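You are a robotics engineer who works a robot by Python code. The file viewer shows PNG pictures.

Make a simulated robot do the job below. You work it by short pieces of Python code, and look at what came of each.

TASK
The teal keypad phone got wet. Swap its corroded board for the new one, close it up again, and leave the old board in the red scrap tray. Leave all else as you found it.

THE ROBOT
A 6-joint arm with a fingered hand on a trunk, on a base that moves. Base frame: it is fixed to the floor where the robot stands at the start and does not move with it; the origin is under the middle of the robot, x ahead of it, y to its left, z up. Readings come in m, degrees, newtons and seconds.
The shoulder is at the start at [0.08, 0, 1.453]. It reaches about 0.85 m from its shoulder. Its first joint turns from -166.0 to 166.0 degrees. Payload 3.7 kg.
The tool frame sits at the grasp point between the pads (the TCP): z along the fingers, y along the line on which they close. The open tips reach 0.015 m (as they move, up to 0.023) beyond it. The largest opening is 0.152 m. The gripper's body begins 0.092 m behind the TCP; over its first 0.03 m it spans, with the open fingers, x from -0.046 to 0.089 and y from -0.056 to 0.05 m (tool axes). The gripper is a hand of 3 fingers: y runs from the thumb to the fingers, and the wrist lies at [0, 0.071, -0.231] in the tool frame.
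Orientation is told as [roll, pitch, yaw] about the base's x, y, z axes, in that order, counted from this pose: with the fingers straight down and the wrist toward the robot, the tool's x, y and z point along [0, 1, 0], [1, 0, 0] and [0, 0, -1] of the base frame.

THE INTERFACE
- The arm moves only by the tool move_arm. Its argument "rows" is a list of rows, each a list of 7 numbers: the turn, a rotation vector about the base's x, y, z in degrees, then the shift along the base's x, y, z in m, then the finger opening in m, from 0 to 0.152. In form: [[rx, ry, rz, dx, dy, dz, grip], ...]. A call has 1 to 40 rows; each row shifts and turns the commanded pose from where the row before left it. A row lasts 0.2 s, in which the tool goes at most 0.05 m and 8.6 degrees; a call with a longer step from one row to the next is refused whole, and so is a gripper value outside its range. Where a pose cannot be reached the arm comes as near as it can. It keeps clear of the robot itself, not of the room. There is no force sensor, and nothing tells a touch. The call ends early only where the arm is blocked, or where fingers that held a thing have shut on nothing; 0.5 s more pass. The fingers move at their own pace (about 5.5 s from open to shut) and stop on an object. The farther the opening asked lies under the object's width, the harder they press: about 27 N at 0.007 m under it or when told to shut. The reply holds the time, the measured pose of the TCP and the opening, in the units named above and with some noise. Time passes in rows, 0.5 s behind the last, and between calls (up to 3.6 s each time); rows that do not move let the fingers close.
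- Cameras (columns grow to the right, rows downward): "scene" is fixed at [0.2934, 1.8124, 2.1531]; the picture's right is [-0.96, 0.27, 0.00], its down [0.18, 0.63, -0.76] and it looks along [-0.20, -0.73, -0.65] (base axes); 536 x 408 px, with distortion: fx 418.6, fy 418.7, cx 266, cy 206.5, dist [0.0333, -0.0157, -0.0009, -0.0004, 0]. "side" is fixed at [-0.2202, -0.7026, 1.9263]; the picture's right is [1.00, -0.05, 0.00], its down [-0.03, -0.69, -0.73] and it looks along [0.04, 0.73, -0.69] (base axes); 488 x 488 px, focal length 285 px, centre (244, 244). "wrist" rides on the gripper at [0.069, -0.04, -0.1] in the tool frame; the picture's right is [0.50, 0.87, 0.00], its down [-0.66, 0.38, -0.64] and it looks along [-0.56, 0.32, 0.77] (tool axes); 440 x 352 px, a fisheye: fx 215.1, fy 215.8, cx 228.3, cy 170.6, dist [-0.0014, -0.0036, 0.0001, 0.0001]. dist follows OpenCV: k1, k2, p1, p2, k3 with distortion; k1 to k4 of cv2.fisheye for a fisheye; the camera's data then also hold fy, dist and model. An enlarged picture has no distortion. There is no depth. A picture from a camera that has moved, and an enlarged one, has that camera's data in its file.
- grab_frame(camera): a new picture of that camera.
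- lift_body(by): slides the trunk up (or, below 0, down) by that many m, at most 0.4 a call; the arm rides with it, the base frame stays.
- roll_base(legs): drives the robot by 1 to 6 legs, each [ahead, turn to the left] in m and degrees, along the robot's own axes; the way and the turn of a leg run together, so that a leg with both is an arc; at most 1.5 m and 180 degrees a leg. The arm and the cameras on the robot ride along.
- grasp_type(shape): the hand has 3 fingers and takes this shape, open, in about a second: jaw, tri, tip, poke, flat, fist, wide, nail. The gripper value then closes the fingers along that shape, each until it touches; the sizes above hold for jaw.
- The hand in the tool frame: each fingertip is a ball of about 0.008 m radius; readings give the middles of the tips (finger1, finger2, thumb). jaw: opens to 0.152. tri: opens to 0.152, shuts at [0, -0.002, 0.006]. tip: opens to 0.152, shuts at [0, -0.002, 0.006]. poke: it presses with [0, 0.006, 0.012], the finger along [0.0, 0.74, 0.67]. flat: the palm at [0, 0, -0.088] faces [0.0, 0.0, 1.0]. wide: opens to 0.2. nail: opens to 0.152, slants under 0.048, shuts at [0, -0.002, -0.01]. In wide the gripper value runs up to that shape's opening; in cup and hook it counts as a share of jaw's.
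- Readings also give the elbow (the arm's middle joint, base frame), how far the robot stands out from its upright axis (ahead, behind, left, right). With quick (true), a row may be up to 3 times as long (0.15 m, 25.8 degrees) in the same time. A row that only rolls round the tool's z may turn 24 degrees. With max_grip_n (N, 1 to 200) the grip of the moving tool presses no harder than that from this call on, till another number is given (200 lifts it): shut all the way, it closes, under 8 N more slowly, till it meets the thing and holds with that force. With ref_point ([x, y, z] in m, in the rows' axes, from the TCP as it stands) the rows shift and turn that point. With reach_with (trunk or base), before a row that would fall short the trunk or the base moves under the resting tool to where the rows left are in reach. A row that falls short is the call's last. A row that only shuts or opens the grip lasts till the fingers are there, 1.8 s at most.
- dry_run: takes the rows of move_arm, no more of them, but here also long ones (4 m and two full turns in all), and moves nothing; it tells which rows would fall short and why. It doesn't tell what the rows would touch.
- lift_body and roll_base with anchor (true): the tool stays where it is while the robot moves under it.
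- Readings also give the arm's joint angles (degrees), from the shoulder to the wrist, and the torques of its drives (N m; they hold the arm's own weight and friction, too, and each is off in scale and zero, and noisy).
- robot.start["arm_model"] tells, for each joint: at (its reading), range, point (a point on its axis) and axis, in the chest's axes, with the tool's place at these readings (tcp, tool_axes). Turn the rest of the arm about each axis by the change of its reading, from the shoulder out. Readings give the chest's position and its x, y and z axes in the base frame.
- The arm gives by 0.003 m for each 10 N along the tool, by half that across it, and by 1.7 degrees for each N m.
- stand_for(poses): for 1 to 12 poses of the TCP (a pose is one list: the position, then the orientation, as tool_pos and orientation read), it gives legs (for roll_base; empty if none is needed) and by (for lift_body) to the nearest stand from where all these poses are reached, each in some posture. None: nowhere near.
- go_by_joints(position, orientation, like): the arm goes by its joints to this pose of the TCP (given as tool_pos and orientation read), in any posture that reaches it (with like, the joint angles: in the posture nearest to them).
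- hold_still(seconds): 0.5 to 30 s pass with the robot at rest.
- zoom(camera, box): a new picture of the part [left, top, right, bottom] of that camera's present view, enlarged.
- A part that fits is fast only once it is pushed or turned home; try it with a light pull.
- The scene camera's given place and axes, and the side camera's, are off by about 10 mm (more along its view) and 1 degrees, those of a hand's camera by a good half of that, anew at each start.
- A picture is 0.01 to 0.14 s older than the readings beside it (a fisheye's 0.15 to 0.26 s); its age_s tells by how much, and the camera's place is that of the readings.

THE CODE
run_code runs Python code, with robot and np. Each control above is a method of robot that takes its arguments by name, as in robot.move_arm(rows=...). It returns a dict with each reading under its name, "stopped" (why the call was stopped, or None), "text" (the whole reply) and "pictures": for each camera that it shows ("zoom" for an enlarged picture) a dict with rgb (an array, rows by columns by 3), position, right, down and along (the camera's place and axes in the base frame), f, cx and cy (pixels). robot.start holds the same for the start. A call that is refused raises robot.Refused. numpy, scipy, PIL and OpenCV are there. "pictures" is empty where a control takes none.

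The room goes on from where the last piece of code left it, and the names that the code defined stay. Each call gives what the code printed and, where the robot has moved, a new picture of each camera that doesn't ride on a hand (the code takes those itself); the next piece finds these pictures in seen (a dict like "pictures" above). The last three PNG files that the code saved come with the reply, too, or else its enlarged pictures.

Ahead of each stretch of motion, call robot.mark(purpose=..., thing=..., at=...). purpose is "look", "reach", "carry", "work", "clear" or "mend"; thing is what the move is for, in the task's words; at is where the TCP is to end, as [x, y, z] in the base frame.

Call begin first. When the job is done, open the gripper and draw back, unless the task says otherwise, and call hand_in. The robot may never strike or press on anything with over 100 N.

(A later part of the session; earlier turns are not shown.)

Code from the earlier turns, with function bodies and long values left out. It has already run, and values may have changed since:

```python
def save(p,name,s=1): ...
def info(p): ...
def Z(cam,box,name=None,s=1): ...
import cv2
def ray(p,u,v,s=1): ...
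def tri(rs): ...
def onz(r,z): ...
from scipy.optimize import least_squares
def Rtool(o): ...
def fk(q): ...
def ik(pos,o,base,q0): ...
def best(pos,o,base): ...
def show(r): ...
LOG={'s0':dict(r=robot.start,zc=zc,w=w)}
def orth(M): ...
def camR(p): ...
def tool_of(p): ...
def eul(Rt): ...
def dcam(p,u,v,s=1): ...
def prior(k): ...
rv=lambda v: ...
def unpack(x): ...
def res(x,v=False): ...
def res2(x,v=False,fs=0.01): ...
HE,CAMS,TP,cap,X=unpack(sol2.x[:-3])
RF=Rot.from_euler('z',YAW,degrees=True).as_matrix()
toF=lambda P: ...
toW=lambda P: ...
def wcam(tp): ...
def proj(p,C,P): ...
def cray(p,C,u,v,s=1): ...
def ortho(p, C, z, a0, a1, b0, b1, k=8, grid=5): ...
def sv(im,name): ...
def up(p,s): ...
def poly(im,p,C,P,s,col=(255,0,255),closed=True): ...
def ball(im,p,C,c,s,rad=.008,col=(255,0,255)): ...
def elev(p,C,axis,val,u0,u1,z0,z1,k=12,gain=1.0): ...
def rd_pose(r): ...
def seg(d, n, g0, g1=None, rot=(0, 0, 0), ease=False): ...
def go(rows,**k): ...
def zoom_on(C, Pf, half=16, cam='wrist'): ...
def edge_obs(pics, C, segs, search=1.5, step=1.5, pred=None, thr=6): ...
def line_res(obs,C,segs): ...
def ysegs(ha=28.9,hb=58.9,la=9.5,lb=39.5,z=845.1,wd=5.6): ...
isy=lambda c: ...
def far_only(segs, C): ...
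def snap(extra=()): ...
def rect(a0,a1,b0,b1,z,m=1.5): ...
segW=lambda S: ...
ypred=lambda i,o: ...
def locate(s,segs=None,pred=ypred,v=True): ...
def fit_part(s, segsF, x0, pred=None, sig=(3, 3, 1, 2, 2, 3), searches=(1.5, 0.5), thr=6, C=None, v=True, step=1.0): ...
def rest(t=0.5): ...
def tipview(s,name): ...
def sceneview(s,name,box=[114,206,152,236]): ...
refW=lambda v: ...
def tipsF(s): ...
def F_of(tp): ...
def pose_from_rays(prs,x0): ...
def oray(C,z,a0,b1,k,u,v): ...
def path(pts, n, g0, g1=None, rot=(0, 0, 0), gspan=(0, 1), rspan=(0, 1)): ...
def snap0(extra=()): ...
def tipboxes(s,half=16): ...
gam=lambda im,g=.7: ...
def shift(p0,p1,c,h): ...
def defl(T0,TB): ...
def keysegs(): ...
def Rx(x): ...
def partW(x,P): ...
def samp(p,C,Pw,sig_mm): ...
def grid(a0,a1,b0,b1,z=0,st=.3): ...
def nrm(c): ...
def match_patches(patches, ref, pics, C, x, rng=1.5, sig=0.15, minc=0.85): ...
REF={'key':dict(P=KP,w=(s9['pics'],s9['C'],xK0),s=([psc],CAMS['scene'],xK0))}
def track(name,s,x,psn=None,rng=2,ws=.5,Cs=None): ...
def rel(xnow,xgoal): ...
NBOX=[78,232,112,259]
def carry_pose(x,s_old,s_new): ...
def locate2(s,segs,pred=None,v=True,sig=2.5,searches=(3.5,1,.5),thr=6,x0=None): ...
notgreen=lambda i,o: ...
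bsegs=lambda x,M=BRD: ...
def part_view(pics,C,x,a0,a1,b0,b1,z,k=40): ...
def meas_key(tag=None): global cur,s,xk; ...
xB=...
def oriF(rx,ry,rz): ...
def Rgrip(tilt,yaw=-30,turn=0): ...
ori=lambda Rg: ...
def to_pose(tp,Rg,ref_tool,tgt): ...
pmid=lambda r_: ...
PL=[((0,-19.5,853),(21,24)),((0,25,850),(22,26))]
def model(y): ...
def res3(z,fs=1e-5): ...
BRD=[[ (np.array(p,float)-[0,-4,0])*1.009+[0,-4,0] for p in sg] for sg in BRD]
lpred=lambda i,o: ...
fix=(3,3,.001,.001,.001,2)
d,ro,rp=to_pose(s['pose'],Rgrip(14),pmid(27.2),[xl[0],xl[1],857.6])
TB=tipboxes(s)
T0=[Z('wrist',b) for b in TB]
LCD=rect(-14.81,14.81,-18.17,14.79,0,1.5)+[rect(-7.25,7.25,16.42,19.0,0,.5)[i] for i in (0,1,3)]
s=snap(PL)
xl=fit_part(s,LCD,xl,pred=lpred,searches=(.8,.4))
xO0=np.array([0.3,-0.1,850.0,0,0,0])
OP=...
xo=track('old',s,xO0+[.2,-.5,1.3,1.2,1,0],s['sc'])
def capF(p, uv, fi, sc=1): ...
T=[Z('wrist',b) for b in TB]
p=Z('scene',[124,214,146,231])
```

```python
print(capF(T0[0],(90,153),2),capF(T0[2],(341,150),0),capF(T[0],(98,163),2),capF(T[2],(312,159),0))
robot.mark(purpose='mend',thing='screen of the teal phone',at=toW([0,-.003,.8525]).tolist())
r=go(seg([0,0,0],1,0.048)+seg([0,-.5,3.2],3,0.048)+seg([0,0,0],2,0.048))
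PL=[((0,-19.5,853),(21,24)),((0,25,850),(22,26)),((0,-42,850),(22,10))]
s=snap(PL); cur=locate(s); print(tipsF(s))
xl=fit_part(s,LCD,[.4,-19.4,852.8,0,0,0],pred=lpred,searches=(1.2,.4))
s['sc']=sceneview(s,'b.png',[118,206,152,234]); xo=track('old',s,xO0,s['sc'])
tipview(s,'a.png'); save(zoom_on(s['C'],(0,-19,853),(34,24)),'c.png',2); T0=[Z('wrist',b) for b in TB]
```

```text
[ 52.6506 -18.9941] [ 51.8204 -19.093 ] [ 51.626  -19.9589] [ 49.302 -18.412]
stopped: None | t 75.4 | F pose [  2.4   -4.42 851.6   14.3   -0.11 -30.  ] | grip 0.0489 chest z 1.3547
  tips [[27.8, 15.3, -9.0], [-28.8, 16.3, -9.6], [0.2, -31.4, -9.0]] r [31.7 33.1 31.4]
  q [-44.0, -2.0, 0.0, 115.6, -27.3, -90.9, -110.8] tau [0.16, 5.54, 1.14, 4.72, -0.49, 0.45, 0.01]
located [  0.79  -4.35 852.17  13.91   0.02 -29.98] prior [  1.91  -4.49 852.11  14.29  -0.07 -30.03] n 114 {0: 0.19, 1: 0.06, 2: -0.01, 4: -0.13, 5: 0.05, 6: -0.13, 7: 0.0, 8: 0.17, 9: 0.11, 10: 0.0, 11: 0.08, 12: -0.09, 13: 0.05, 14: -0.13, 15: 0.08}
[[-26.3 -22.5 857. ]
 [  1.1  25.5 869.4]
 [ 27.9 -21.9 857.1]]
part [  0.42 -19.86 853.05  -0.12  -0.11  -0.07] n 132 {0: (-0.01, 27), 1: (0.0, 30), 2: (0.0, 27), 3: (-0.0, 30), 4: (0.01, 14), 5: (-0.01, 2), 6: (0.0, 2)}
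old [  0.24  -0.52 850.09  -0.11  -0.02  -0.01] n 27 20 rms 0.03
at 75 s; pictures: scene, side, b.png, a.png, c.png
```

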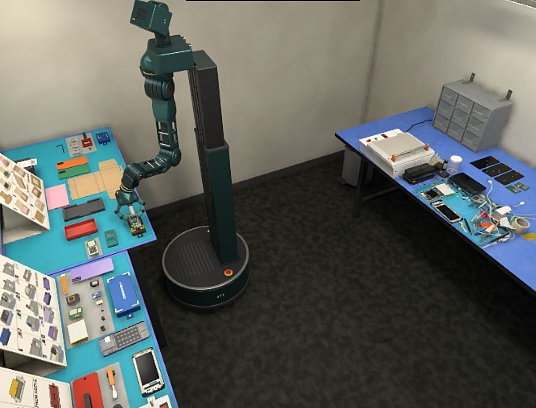

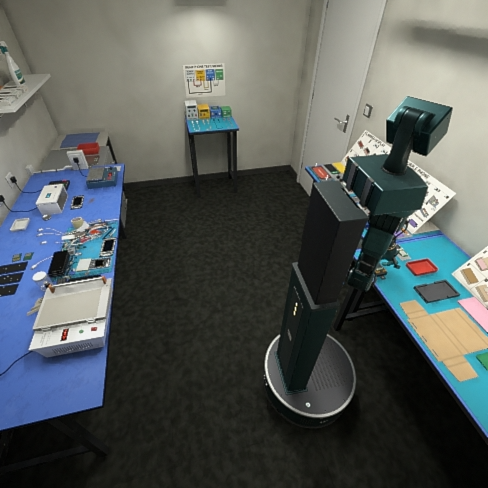

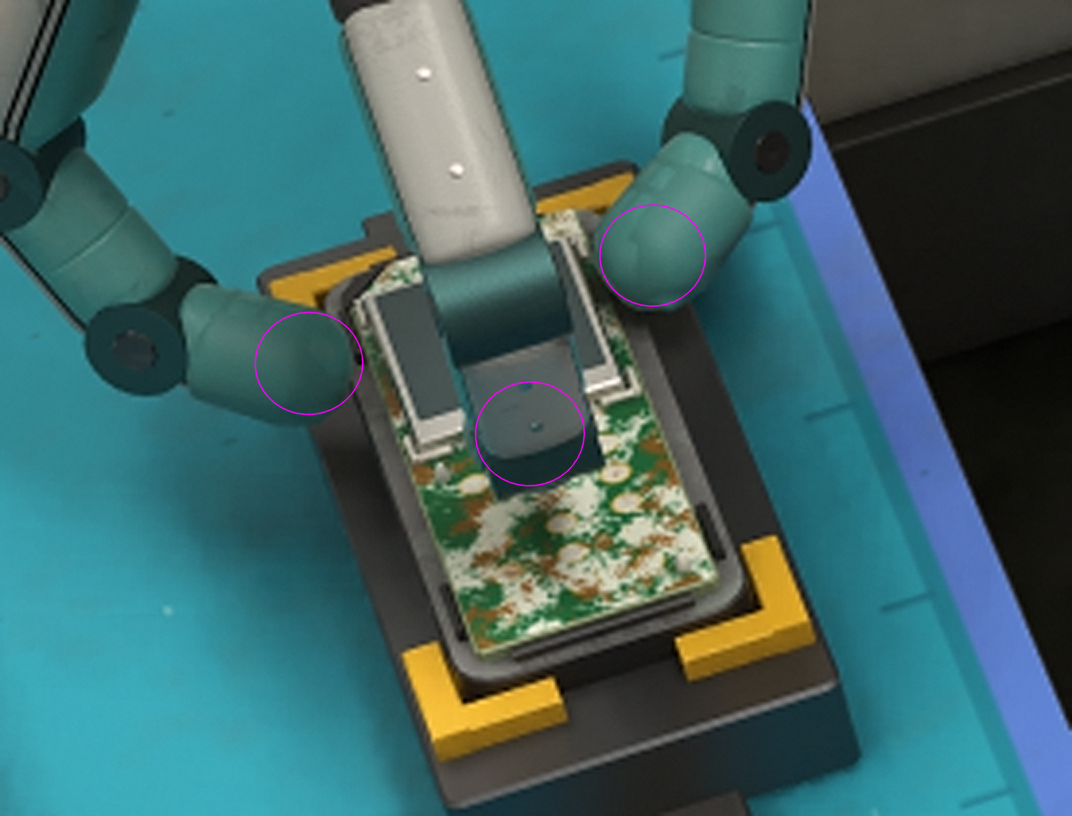

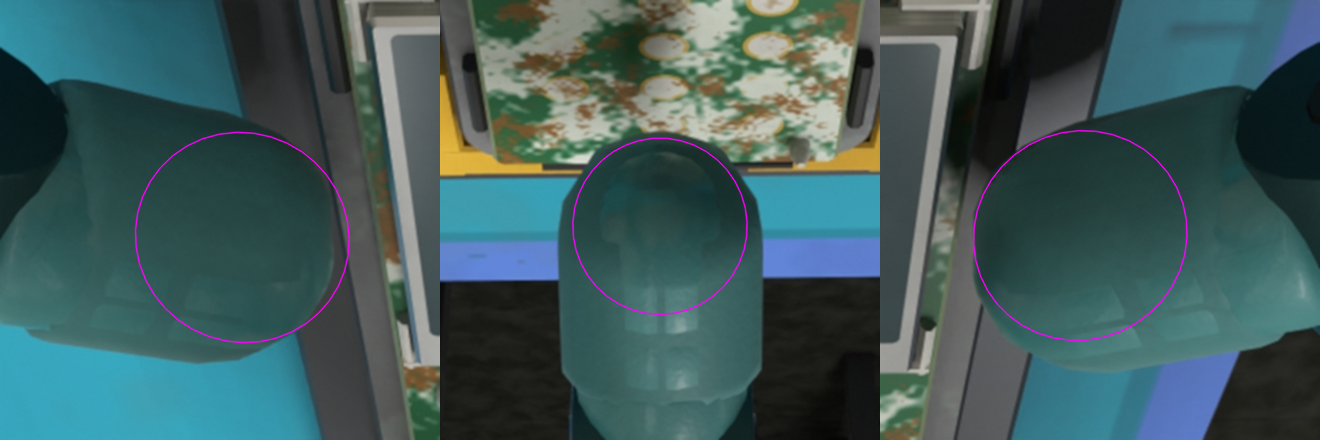

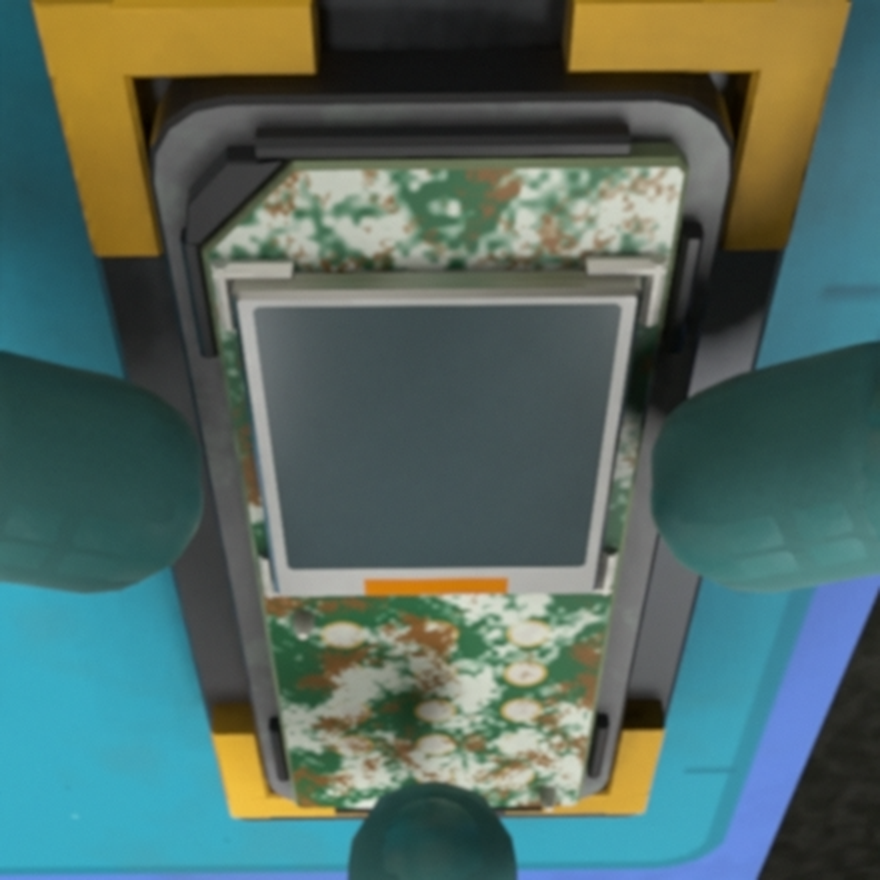

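```python
robot.mark(purpose='reach',thing='screen of the teal phone',at=toW([0,-.004,.8515]).tolist())
r=go(seg([-.4,0,1.1],1,0.048)+seg([0,0,0],1,0.043)+seg([0,0,0],3,0.043))
s=snap(PL); cur=locate(s); print(tipsF(s))
xl=fit_part(s,LCD,xl,pred=lpred,searches=(1.2,.4))
s['sc']=sceneview(s,'b.png',[118,206,152,234]); xo=track('old',s,xo,s['sc'])
save(zoom_on(s['C'],(0,-19,853),(34,24)),'c.png',2); T0=[Z('wrist',b) for b in TB]; sv(np.hstack([gam(p['rgb']) for p in T0]),'a.png')
```

```text
stopped: None | t 76.9 | F pose [  2.3   -4.4  851.6   14.3   -0.11 -30.  ] | grip 0.0431 chest z 1.3547
  tips [[26.3, 15.4, -9.5], [-26.2, 14.5, -10.2], [-0.5, -30.1, -9.0]] r [30.5 29.9 30.1]
  q [-44.0, -2.0, 0.0, 115.6, -27.3, -90.9, -110.8] tau [0.19, 5.22, 1.24, 4.69, -0.52, 0.49, 0.02]
located [  1.03  -4.11 852.47  13.91   0.02 -29.97] prior [  1.81  -4.47 852.1   14.28  -0.07 -30.03] n 111 {0: 0.18, 1: 0.06, 2: 0.02, 4: -0.14, 5: 0.05, 6: -0.13, 7: -0.0, 8: 0.18, 9: 0.11, 10: 0.0, 11: -0.01, 12: -0.08, 13: 0.07, 14: -0.14, 15: 0.08}
[[-25.4 -21.  858.1]
 [  1.6  22.5 869.6]
 [ 27.4 -20.4 857.7]]
part [  0.54 -19.84 853.04  -0.1   -0.16  -0.05] n 124 {0: (-0.01, 27), 1: (0.0, 30), 2: (0.0, 27), 3: (-0.0, 23), 4: (0.0, 13), 5: (-0.01, 2), 6: (0.03, 2)}
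old [  0.31  -0.52 850.09  -0.12  -0.    -0.03] n 26 20 rms 0.032
at 77 s; pictures: scene, side, b.png, c.png, a.png
```

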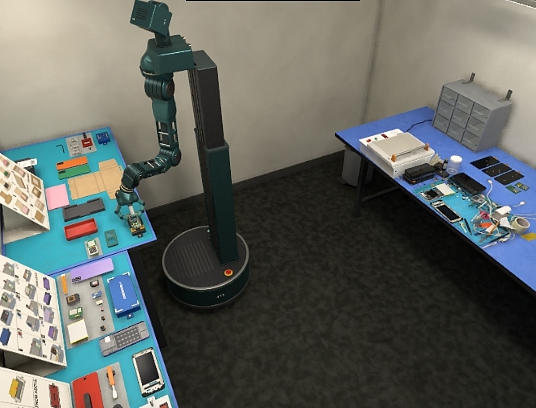

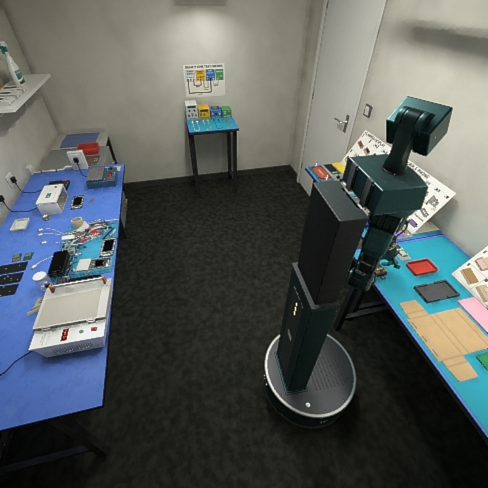

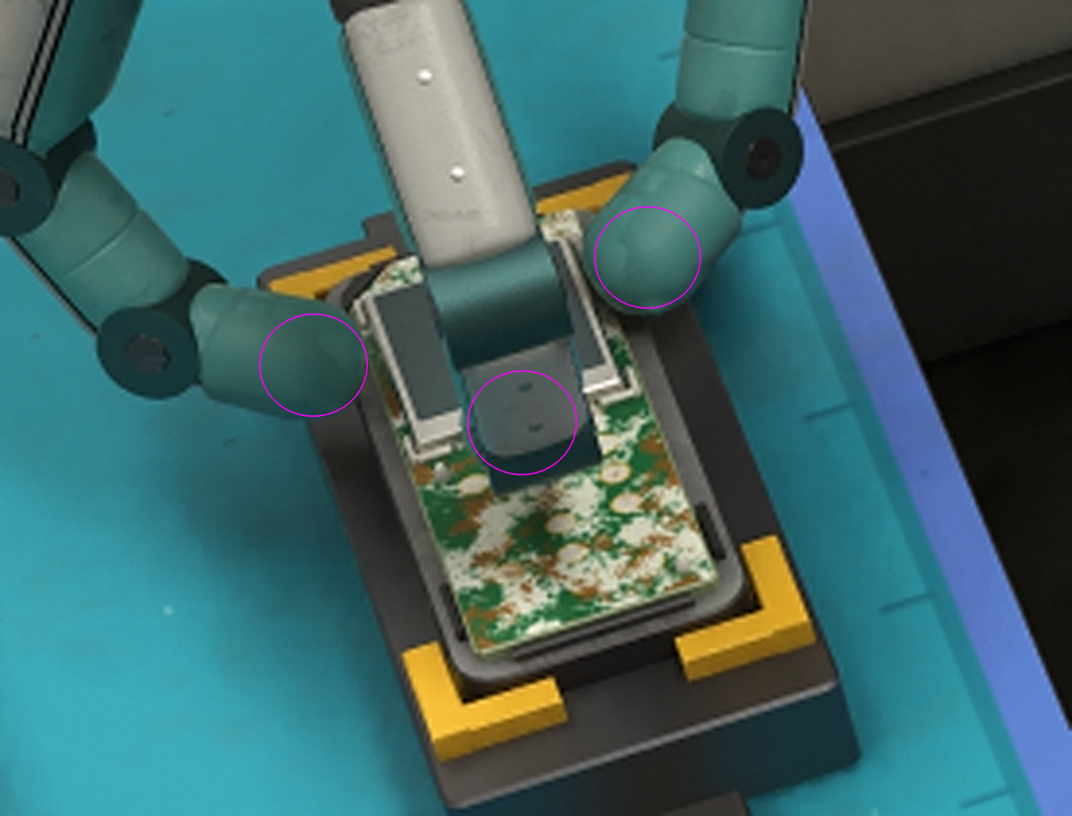

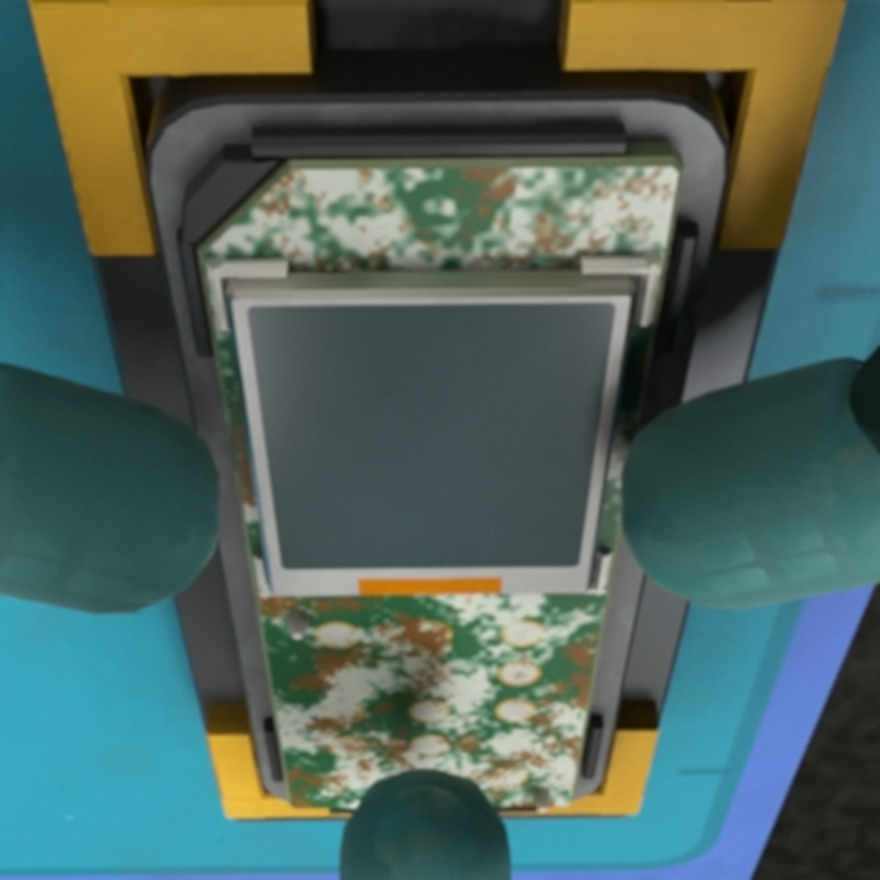

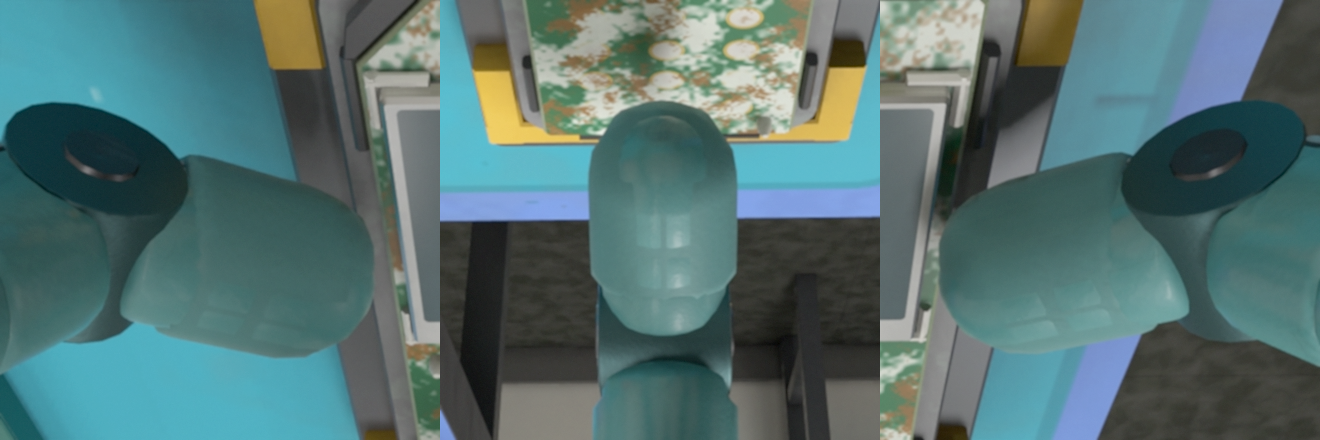

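```python
CAPT={2:(T0[0],(102,157),TB[0]),0:(T0[2],(328,155),TB[2])}
def caps():
    out={}
    for fi,(p0,c,box) in CAPT.items():
        p=Z('wrist',box); g=lambda p:cv2.GaussianBlur(p['rgb'].astype(np.float32),(0,0),1.2)
        t=g(p0)[c[1]-32:c[1]+33,c[0]-46:c[0]+47]; R_=cv2.matchTemplate(g(p),t,cv2.TM_CCOEFF_NORMED); y,x=np.unravel_index(R_.argmax(),R_.shape)
        out[fi]=capF(p,(x+46,y+32),fi); print('  cap',fi,out[fi].round(2),round(float(R_.max()),2),end='')
    print(); return out
caps()
r=go(seg([0,0,0],1,0.0)+seg([0,0,0],1,0.0),max_grip_n=5)
s=snap(PL); cur=locate(s); print(tipsF(s)); caps()
xl=fit_part(s,LCD,xl,pred=lpred,searches=(1.5,.4))
s['sc']=sceneview(s,'b.png',[118,206,152,234]); xo=track('old',s,xo,s['sc'])
save(zoom_on(s['C'],(0,-19,853),(34,24)),'c.png',2)
```

```text
cap 2 [ 51.61 -18.79] 1.0  cap 0 [ 50.65 -18.93] 1.0
stopped: None | t 79.3 | F pose [  2.28  -4.5  852.    14.3   -0.14 -30.1 ] | grip 0.0227 chest z 1.3547
  tips [[24.2, 13.3, -8.9], [-4.0, 2.1, -11.7], [0.9, -25.4, -8.7]] r [27.6  4.5 25.4]
  q [-44.0, -2.0, 0.0, 115.6, -27.3, -91.0, -110.7] tau [0.15, 5.45, 1.07, 4.57, -0.49, 0.42, -0.04]
located [  0.86  -4.25 852.65  13.89  -0.   -30.01] prior [  1.76  -4.55 852.55  14.28  -0.1  -30.09] n 107 {0: 0.21, 1: 0.06, 2: 0.01, 4: -0.07, 5: 0.05, 6: -0.13, 7: 0.05, 8: 0.18, 9: 0.11, 10: 0.01, 12: -0.06, 13: 0.05, 14: -0.12, 15: 0.09}
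[[-22.8 -20.3 857.9]
 [  1.   -2.7 865.1]
 [ 22.4 -19.4 857.9]]
  cap 2 [ 47.18 -19.18] 0.97  cap 0 [ 48.69 -18.22] 0.98
part [  0.39 -19.71 853.11  -0.08   0.15   0.61] n 123 {0: (-0.0, 27), 1: (0.0, 27), 2: (-0.0, 27), 3: (-0.0, 24), 4: (-0.0, 14), 5: (-0.02, 2), 6: (0.01, 2)}
old [  0.33  -0.45 850.06  -0.1    0.09  -0.01] n 5 26 rms 0.028
at 79 s; pictures: scene, side, b.png, c.png
```

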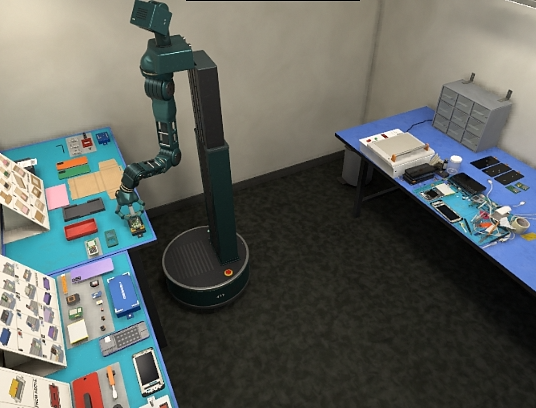

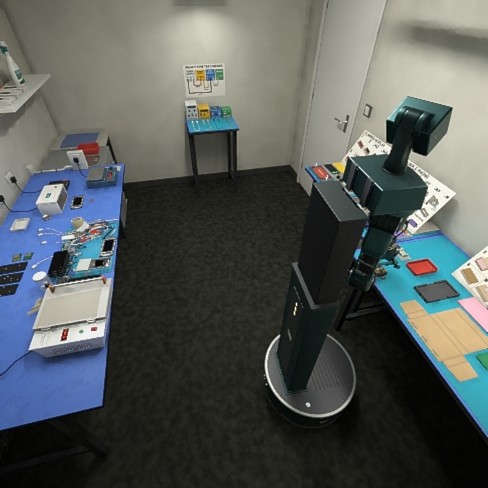

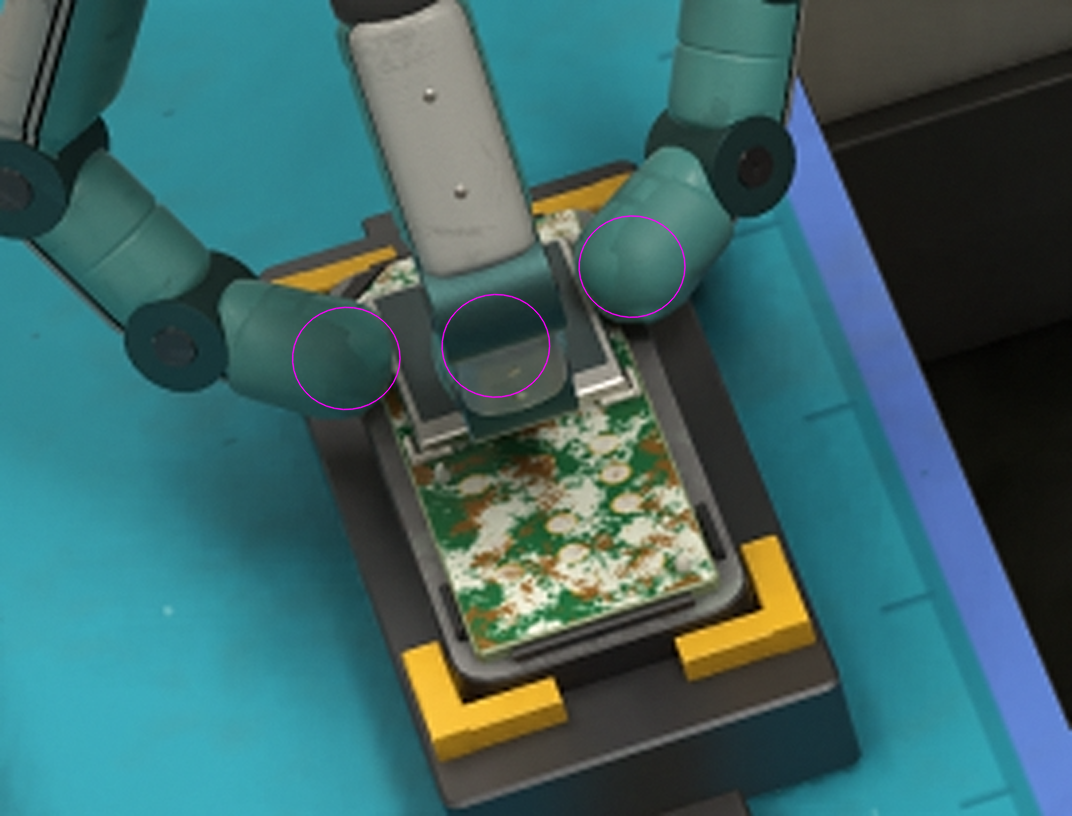

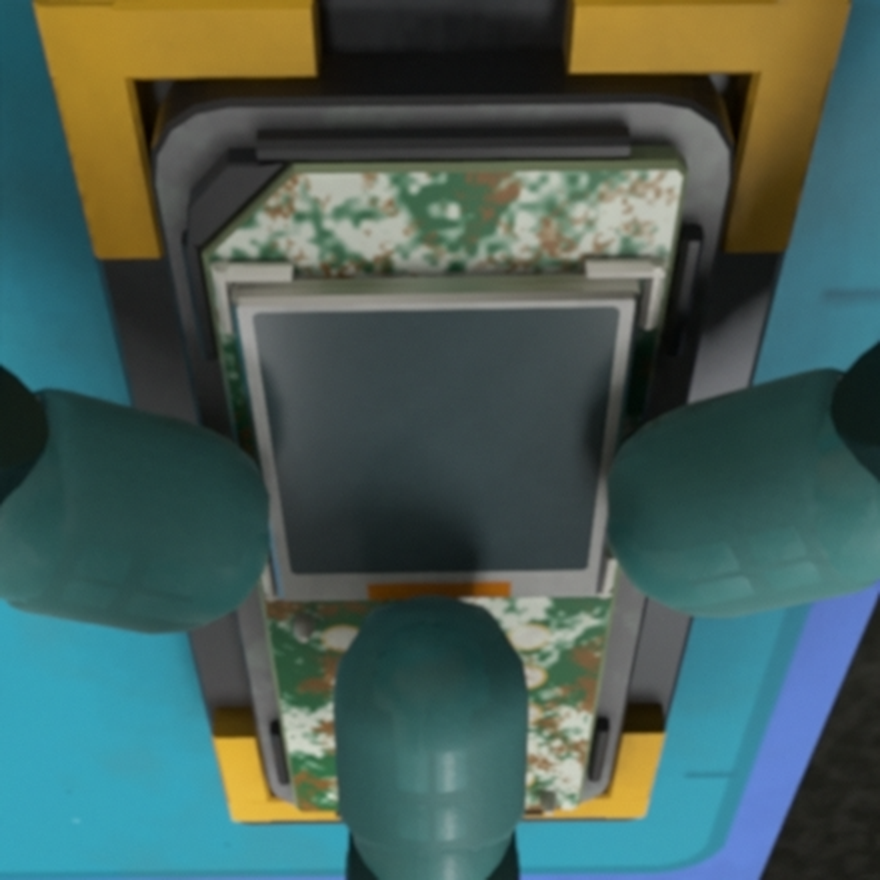

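```python
robot.mark(purpose='carry',thing='screen of the teal phone',at=toW([.2015,.061,.838]).tolist())
r=go(seg([0,0,5],4,0.0)+seg([0,0,0],1,0.0))
s=snap(PL); cur=locate(s); print(tipsF(s)); caps()
s['sc']=sceneview(s,'b.png',[118,206,152,234]); xo=track('old',s,xo,s['sc'])
pl=zoom_on(s['C'],(0,-19,856),(34,24)); save(pl,'c.png',2); s['pics'].append(zoom_on(s['C'],(0,-19.5,857),(20,24)))
xl=fit_part(s,LCD,xl+[0,0,4.3,0,0,0],pred=lpred,searches=(2,1,.4),sig=(5,5,5,10,10,10)); LOG['s18']=s
```

```text
stopped: None | t 80.8 | F pose [ -0.76  -3.91 855.6   14.3   -0.11 -30.  ] | grip 0.0227 chest z 1.3547
  tips [[24.2, 13.3, -8.9], [-2.8, 2.1, -11.9], [-0.4, -25.1, -8.8]] r [27.6  3.5 25.1]
  q [-44.1, -1.8, 0.0, 116.4, -27.3, -91.9, -111.1] tau [0.23, 5.19, 1.09, 4.57, -0.5, 0.5, -0.01]
located [  0.33  -3.8  856.83  13.91  -0.01 -29.97] prior [ -0.15  -3.45 855.51  14.26  -0.11 -30.03] n 105 {0: 0.24, 1: 0.06, 2: 0.01, 4: -0.14, 5: 0.06, 6: -0.11, 7: -0.02, 8: 0.2, 9: 0.1, 10: 0.03, 13: 0.08, 14: -0.14, 15: 0.08}
[[-23.3 -19.8 862. ]
 [ -0.1  -3.3 869.2]
 [ 22.3 -17.8 862.4]]
  cap 2 [ 46.84 -19.06] 0.96  cap 0 [ 48.54 -18.08] 0.98
old [ -0.23  -0.07 850.06  -0.09   0.03  -0.09] n 5 26 rms 0.058
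part [ -0.21 -19.12 856.78  -0.59   0.55   1.05] n 123 {0: (-0.0, 27), 1: (0.0, 28), 2: (-0.01, 27), 3: (0.0, 24), 4: (-0.01, 13), 5: (-0.05, 2), 6: (0.04, 2)}
at 81 s; pictures: scene, side, b.png, c.png
```

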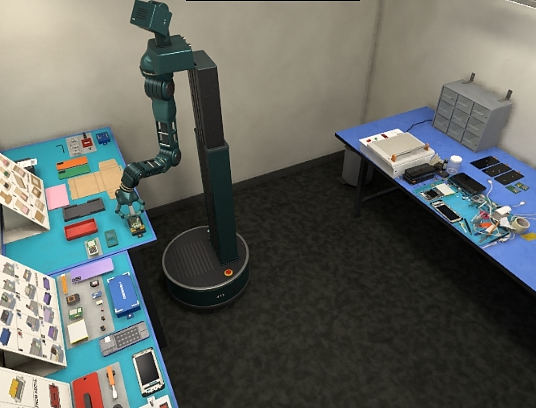

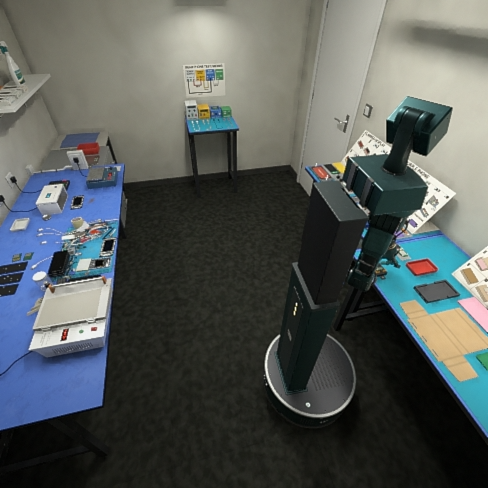

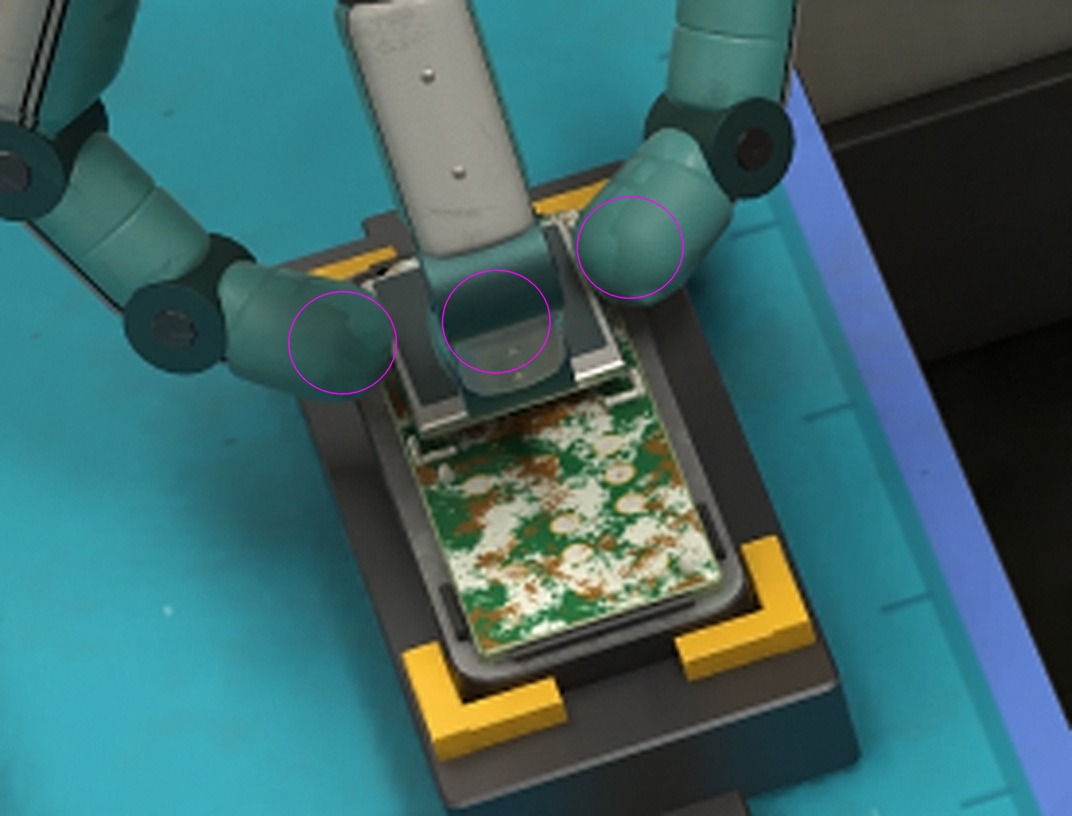

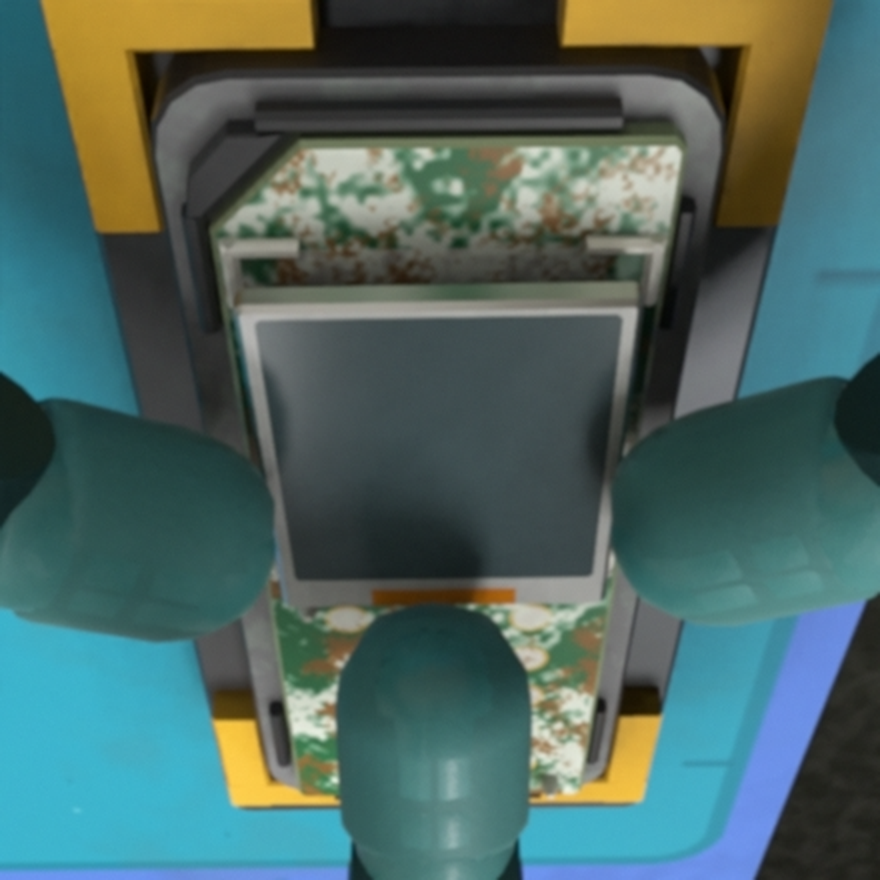

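```python
LG=np.r_[toF(partW(xB,[0,-19.7,2.95]))*1000,0,0,xB[5]]; print(LG)
d,ro=rel(xl,LG+[1,0,7,0,0,0])
r=go(path([[8,2,10],[100,32,12],[d[0]-8,d[1]-2,d[2]+10],d],21,0.0,rot=ro,rspan=(.1,.9))+seg([0,0,0],1,0.0),ref_point=refW(xl[:3]-cur[:3]))
NL=[((201,45,842),(21,24)),((201,24,835),(23,12)),((200.5,90,840),(22,26))]
so=s; s=snap0(NL); LOG['s19']=s; print(F_of(s['pose']))
s['sc']=sceneview(s,'b.png',NBOX); s['sd']=Z('side',[388,241,414,267],'c.png',1.6)
save(zoom_on(s['C'],(201,45,840),(30,34)),'a.png',2)
xl=fit_part(s,LCD,carry_pose(xl,so,s),pred=lpred,searches=(2,1,.4),sig=(5,5,5,10,10,10))
```

```text
[200.9895  45.4564 837.95     0.       0.       0.7897]
stopped: None | t 85.7 | F pose [204.36  60.12 844.8   14.98  -0.81 -30.24] | grip 0.0227 chest z 1.3547
  tips [[24.2, 13.3, -8.9], [-3.0, 2.0, -12.9], [-0.4, -25.1, -8.8]] r [27.6  3.6 25.1]
  q [-33.9, 32.3, 0.0, 63.8, -24.5, -70.3, -111.2] tau [0.1, 13.02, 1.13, 5.28, -0.48, 0.48, 0.02]
[204.0583  59.9682 845.2614  14.9048  -0.7543 -30.2451]
part [203.32  44.67 845.     0.36  -0.48   0.61] n 124 {0: (-0.0, 27), 1: (0.0, 30), 2: (0.0, 27), 3: (-0.0, 23), 4: (0.0, 13), 5: (-0.02, 2), 6: (0.02, 2)}
at 86 s; pictures: scene, side, b.png, c.png, a.png
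```

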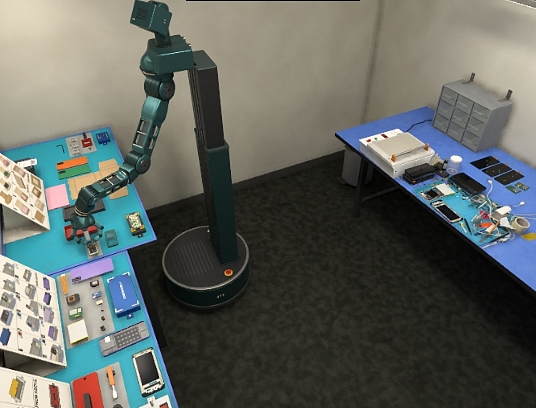

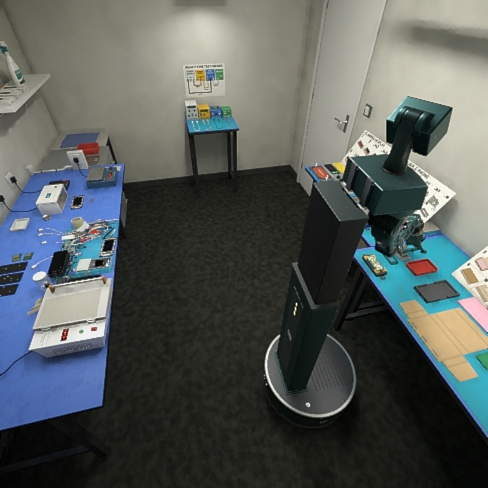

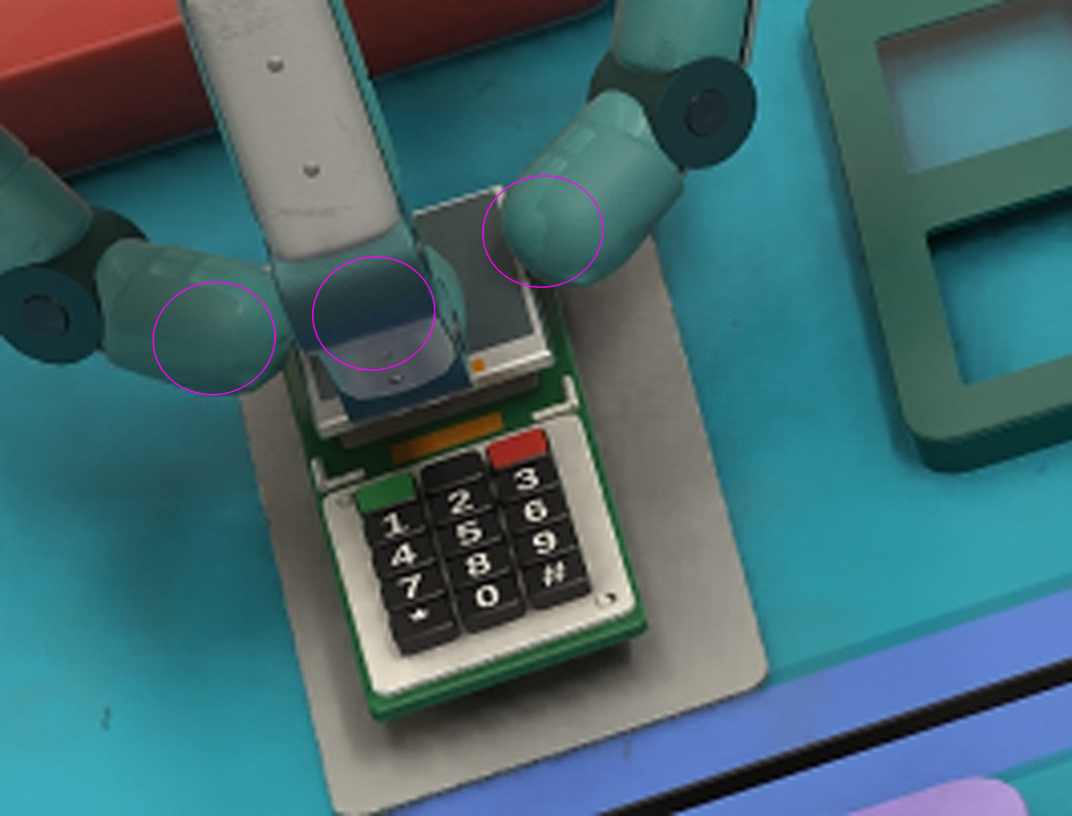

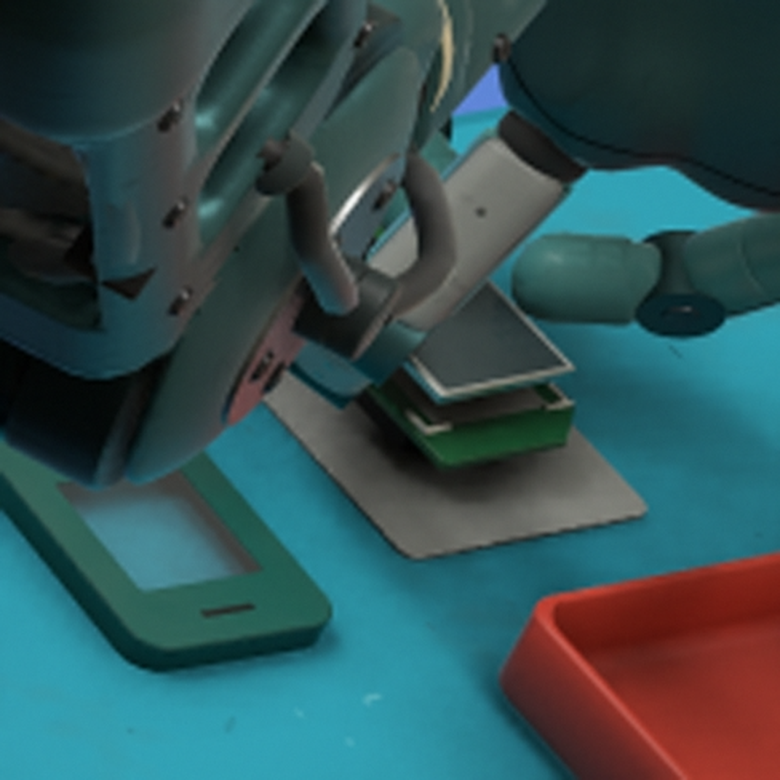

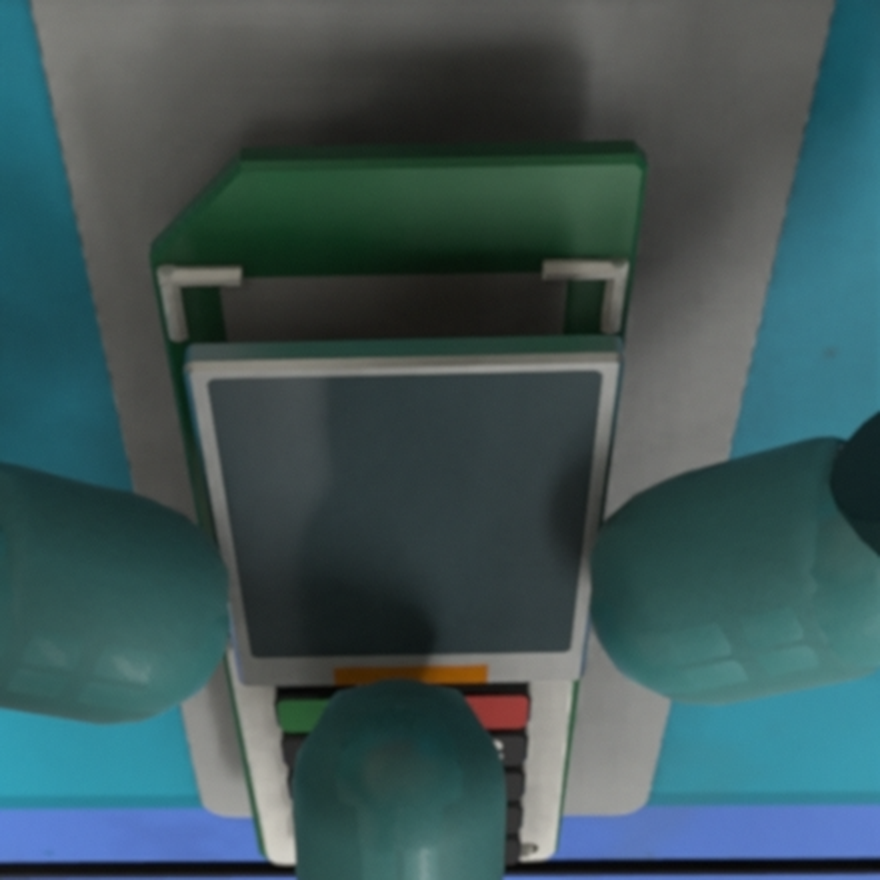

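```python
s14=LOG['s14']
xB=fit_part(dict(pics=[s14['sc']],C=CAMS['scene']),BRD,xB,sig=(3,3,.001,.001,.001,1),searches=(1.,.8),thr=3,pred=notgreen)
locate2(s14,bsegs(xB),notgreen,x0=[-1.8,-.2,-1.2],searches=(1.5,1,.5)); xkN=track('key',s14,[200.2,90.3,840,0,0,.75]); track('key',s14,xkN,s14['sc'])
A_=lambda *p:[np.array(q,float) for q in p]
BV=[BRD[0],A_((13.74,-37.5,0),(13.74,-33.5,0)),A_((-13.74,-33.5,0),(-13.74,-37.5,0))]
def meas_lcd(s,xl_h,t0):
    # xl_h: screen pose for the hand pose s['pose']; solve the hand's shift t
    t=np.array(t0,float); C0=s['C']; Ct=lambda t:(C0[0]+RF@t/1000,C0[1]); Lt=lambda t:bsegs(xl_h+np.r_[t,0,0,0],LCD[:4])
    for search in (1.5,.7,.5):
        ob=edge_obs(s['pics'],Ct(t),bsegs(xB,BV),search=search,pred=notgreen,step=.7,thr=3)
        oc={c:edge_obs([s[k]],CAMS[c],Lt(t),search=max(search*.7,.6),pred=lambda i,o:o[2]>i[2]+20 and abs(i[1]-i[0])<22 and o[0]>.85*o[1],step=1.,thr=3) for c,k in(('scene','sc'),('side','sd'))}
        f=lambda t:np.r_[line_res(ob,Ct(t),bsegs(xB,BV))/.1,line_res(oc['scene'],CAMS['scene'],Lt(t))/.2,(t-t0)/3]
        t=least_squares(f,t,loss='soft_l1').x
    md=lambda ob,e:{int(j):(round(float(np.median(e[np.array([o[0] for o in ob])==j])),2),sum(o[0]==j for o in ob)) for j in set(o[0] for o in ob)}
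    print('t',t.round(2),md(ob,line_res(ob,Ct(t),bsegs(xB,BV))),[(c,md(oc[c],line_res(oc[c],CAMS[c],Lt(t)))) for c in oc if oc[c]])
    s['pose']=(s['pose'][0]+RF@t/1000,s['pose'][1]); s['C']=wcam(s['pose']); return xl_h+np.r_[t,0,0,0]
xl=meas_lcd(s,xl,np.array([-2.3,0,0.])); cur=F_of(s['pose']); print(xl,cur)
sv(np.vstack([np.hstack([part_view(s14['pics'],s14['C'],xB,a0,a0+10,b0,b0+10,1.0,36) for a0 in(-20,10)]+[part_view(s['pics'] if b0<-20 else [s['sc']],s['C'] if b0<-20 else CAMS['scene'],xB,a0,a0+10,b0,b0+10,1.0,36) for a0 in(-20,10)]) for b0 in(-6,-43)]),'a.png')
sv(np.hstack([part_view(s['pics'],s['C'],xl,-20,20,-24,22,0,16),part_view([s['sc']],CAMS['scene'],xl,-20,20,-24,22,0,16)]),'b.png')
```

```text
part [200.73  65.13 835.    -0.    -0.     0.55] n 91 {0: (-0.03, 20), 1: (0.03, 29), 2: (-0.02, 23), 3: (0.1, 9), 4: (0.02, 6), 5: (0.09, 2), 7: (0.08, 2)}
located [194.64  89.75 843.75  -0.11  -2.67   0.93] prior [196.44  89.51 846.22  -0.09  -2.69   0.98] n 133 {0: -0.03, 1: 0.02, 2: -0.03, 3: 0.04, 4: 0.0, 5: 0.04, 6: 0.01, 7: 0.03}
key [200.22  90.45 839.01   0.05  -0.16   0.56] n 14 0 rms 0.009
key [200.43  89.98 839.8   -0.43  -0.2    0.62] n 14 14 rms 0.035
t [-3.27  0.46  0.49] {0: (0.0, 29), 1: (0.03, 6), 2: (0.09, 6)} [('scene', {0: (0.02, 7), 1: (-0.04, 9), 2: (0.0, 9), 3: (0.02, 17)}), ('side', {0: (0.32, 27), 1: (-0.14, 18), 2: (-0.04, 5), 3: (0.32, 7)})]
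[200.0542  45.1254 845.4889   0.3552  -0.4781   0.6135] [200.7914  60.4281 845.7472  14.9048  -0.7543 -30.2451]
at 86 s; pictures: a.png, b.png
```

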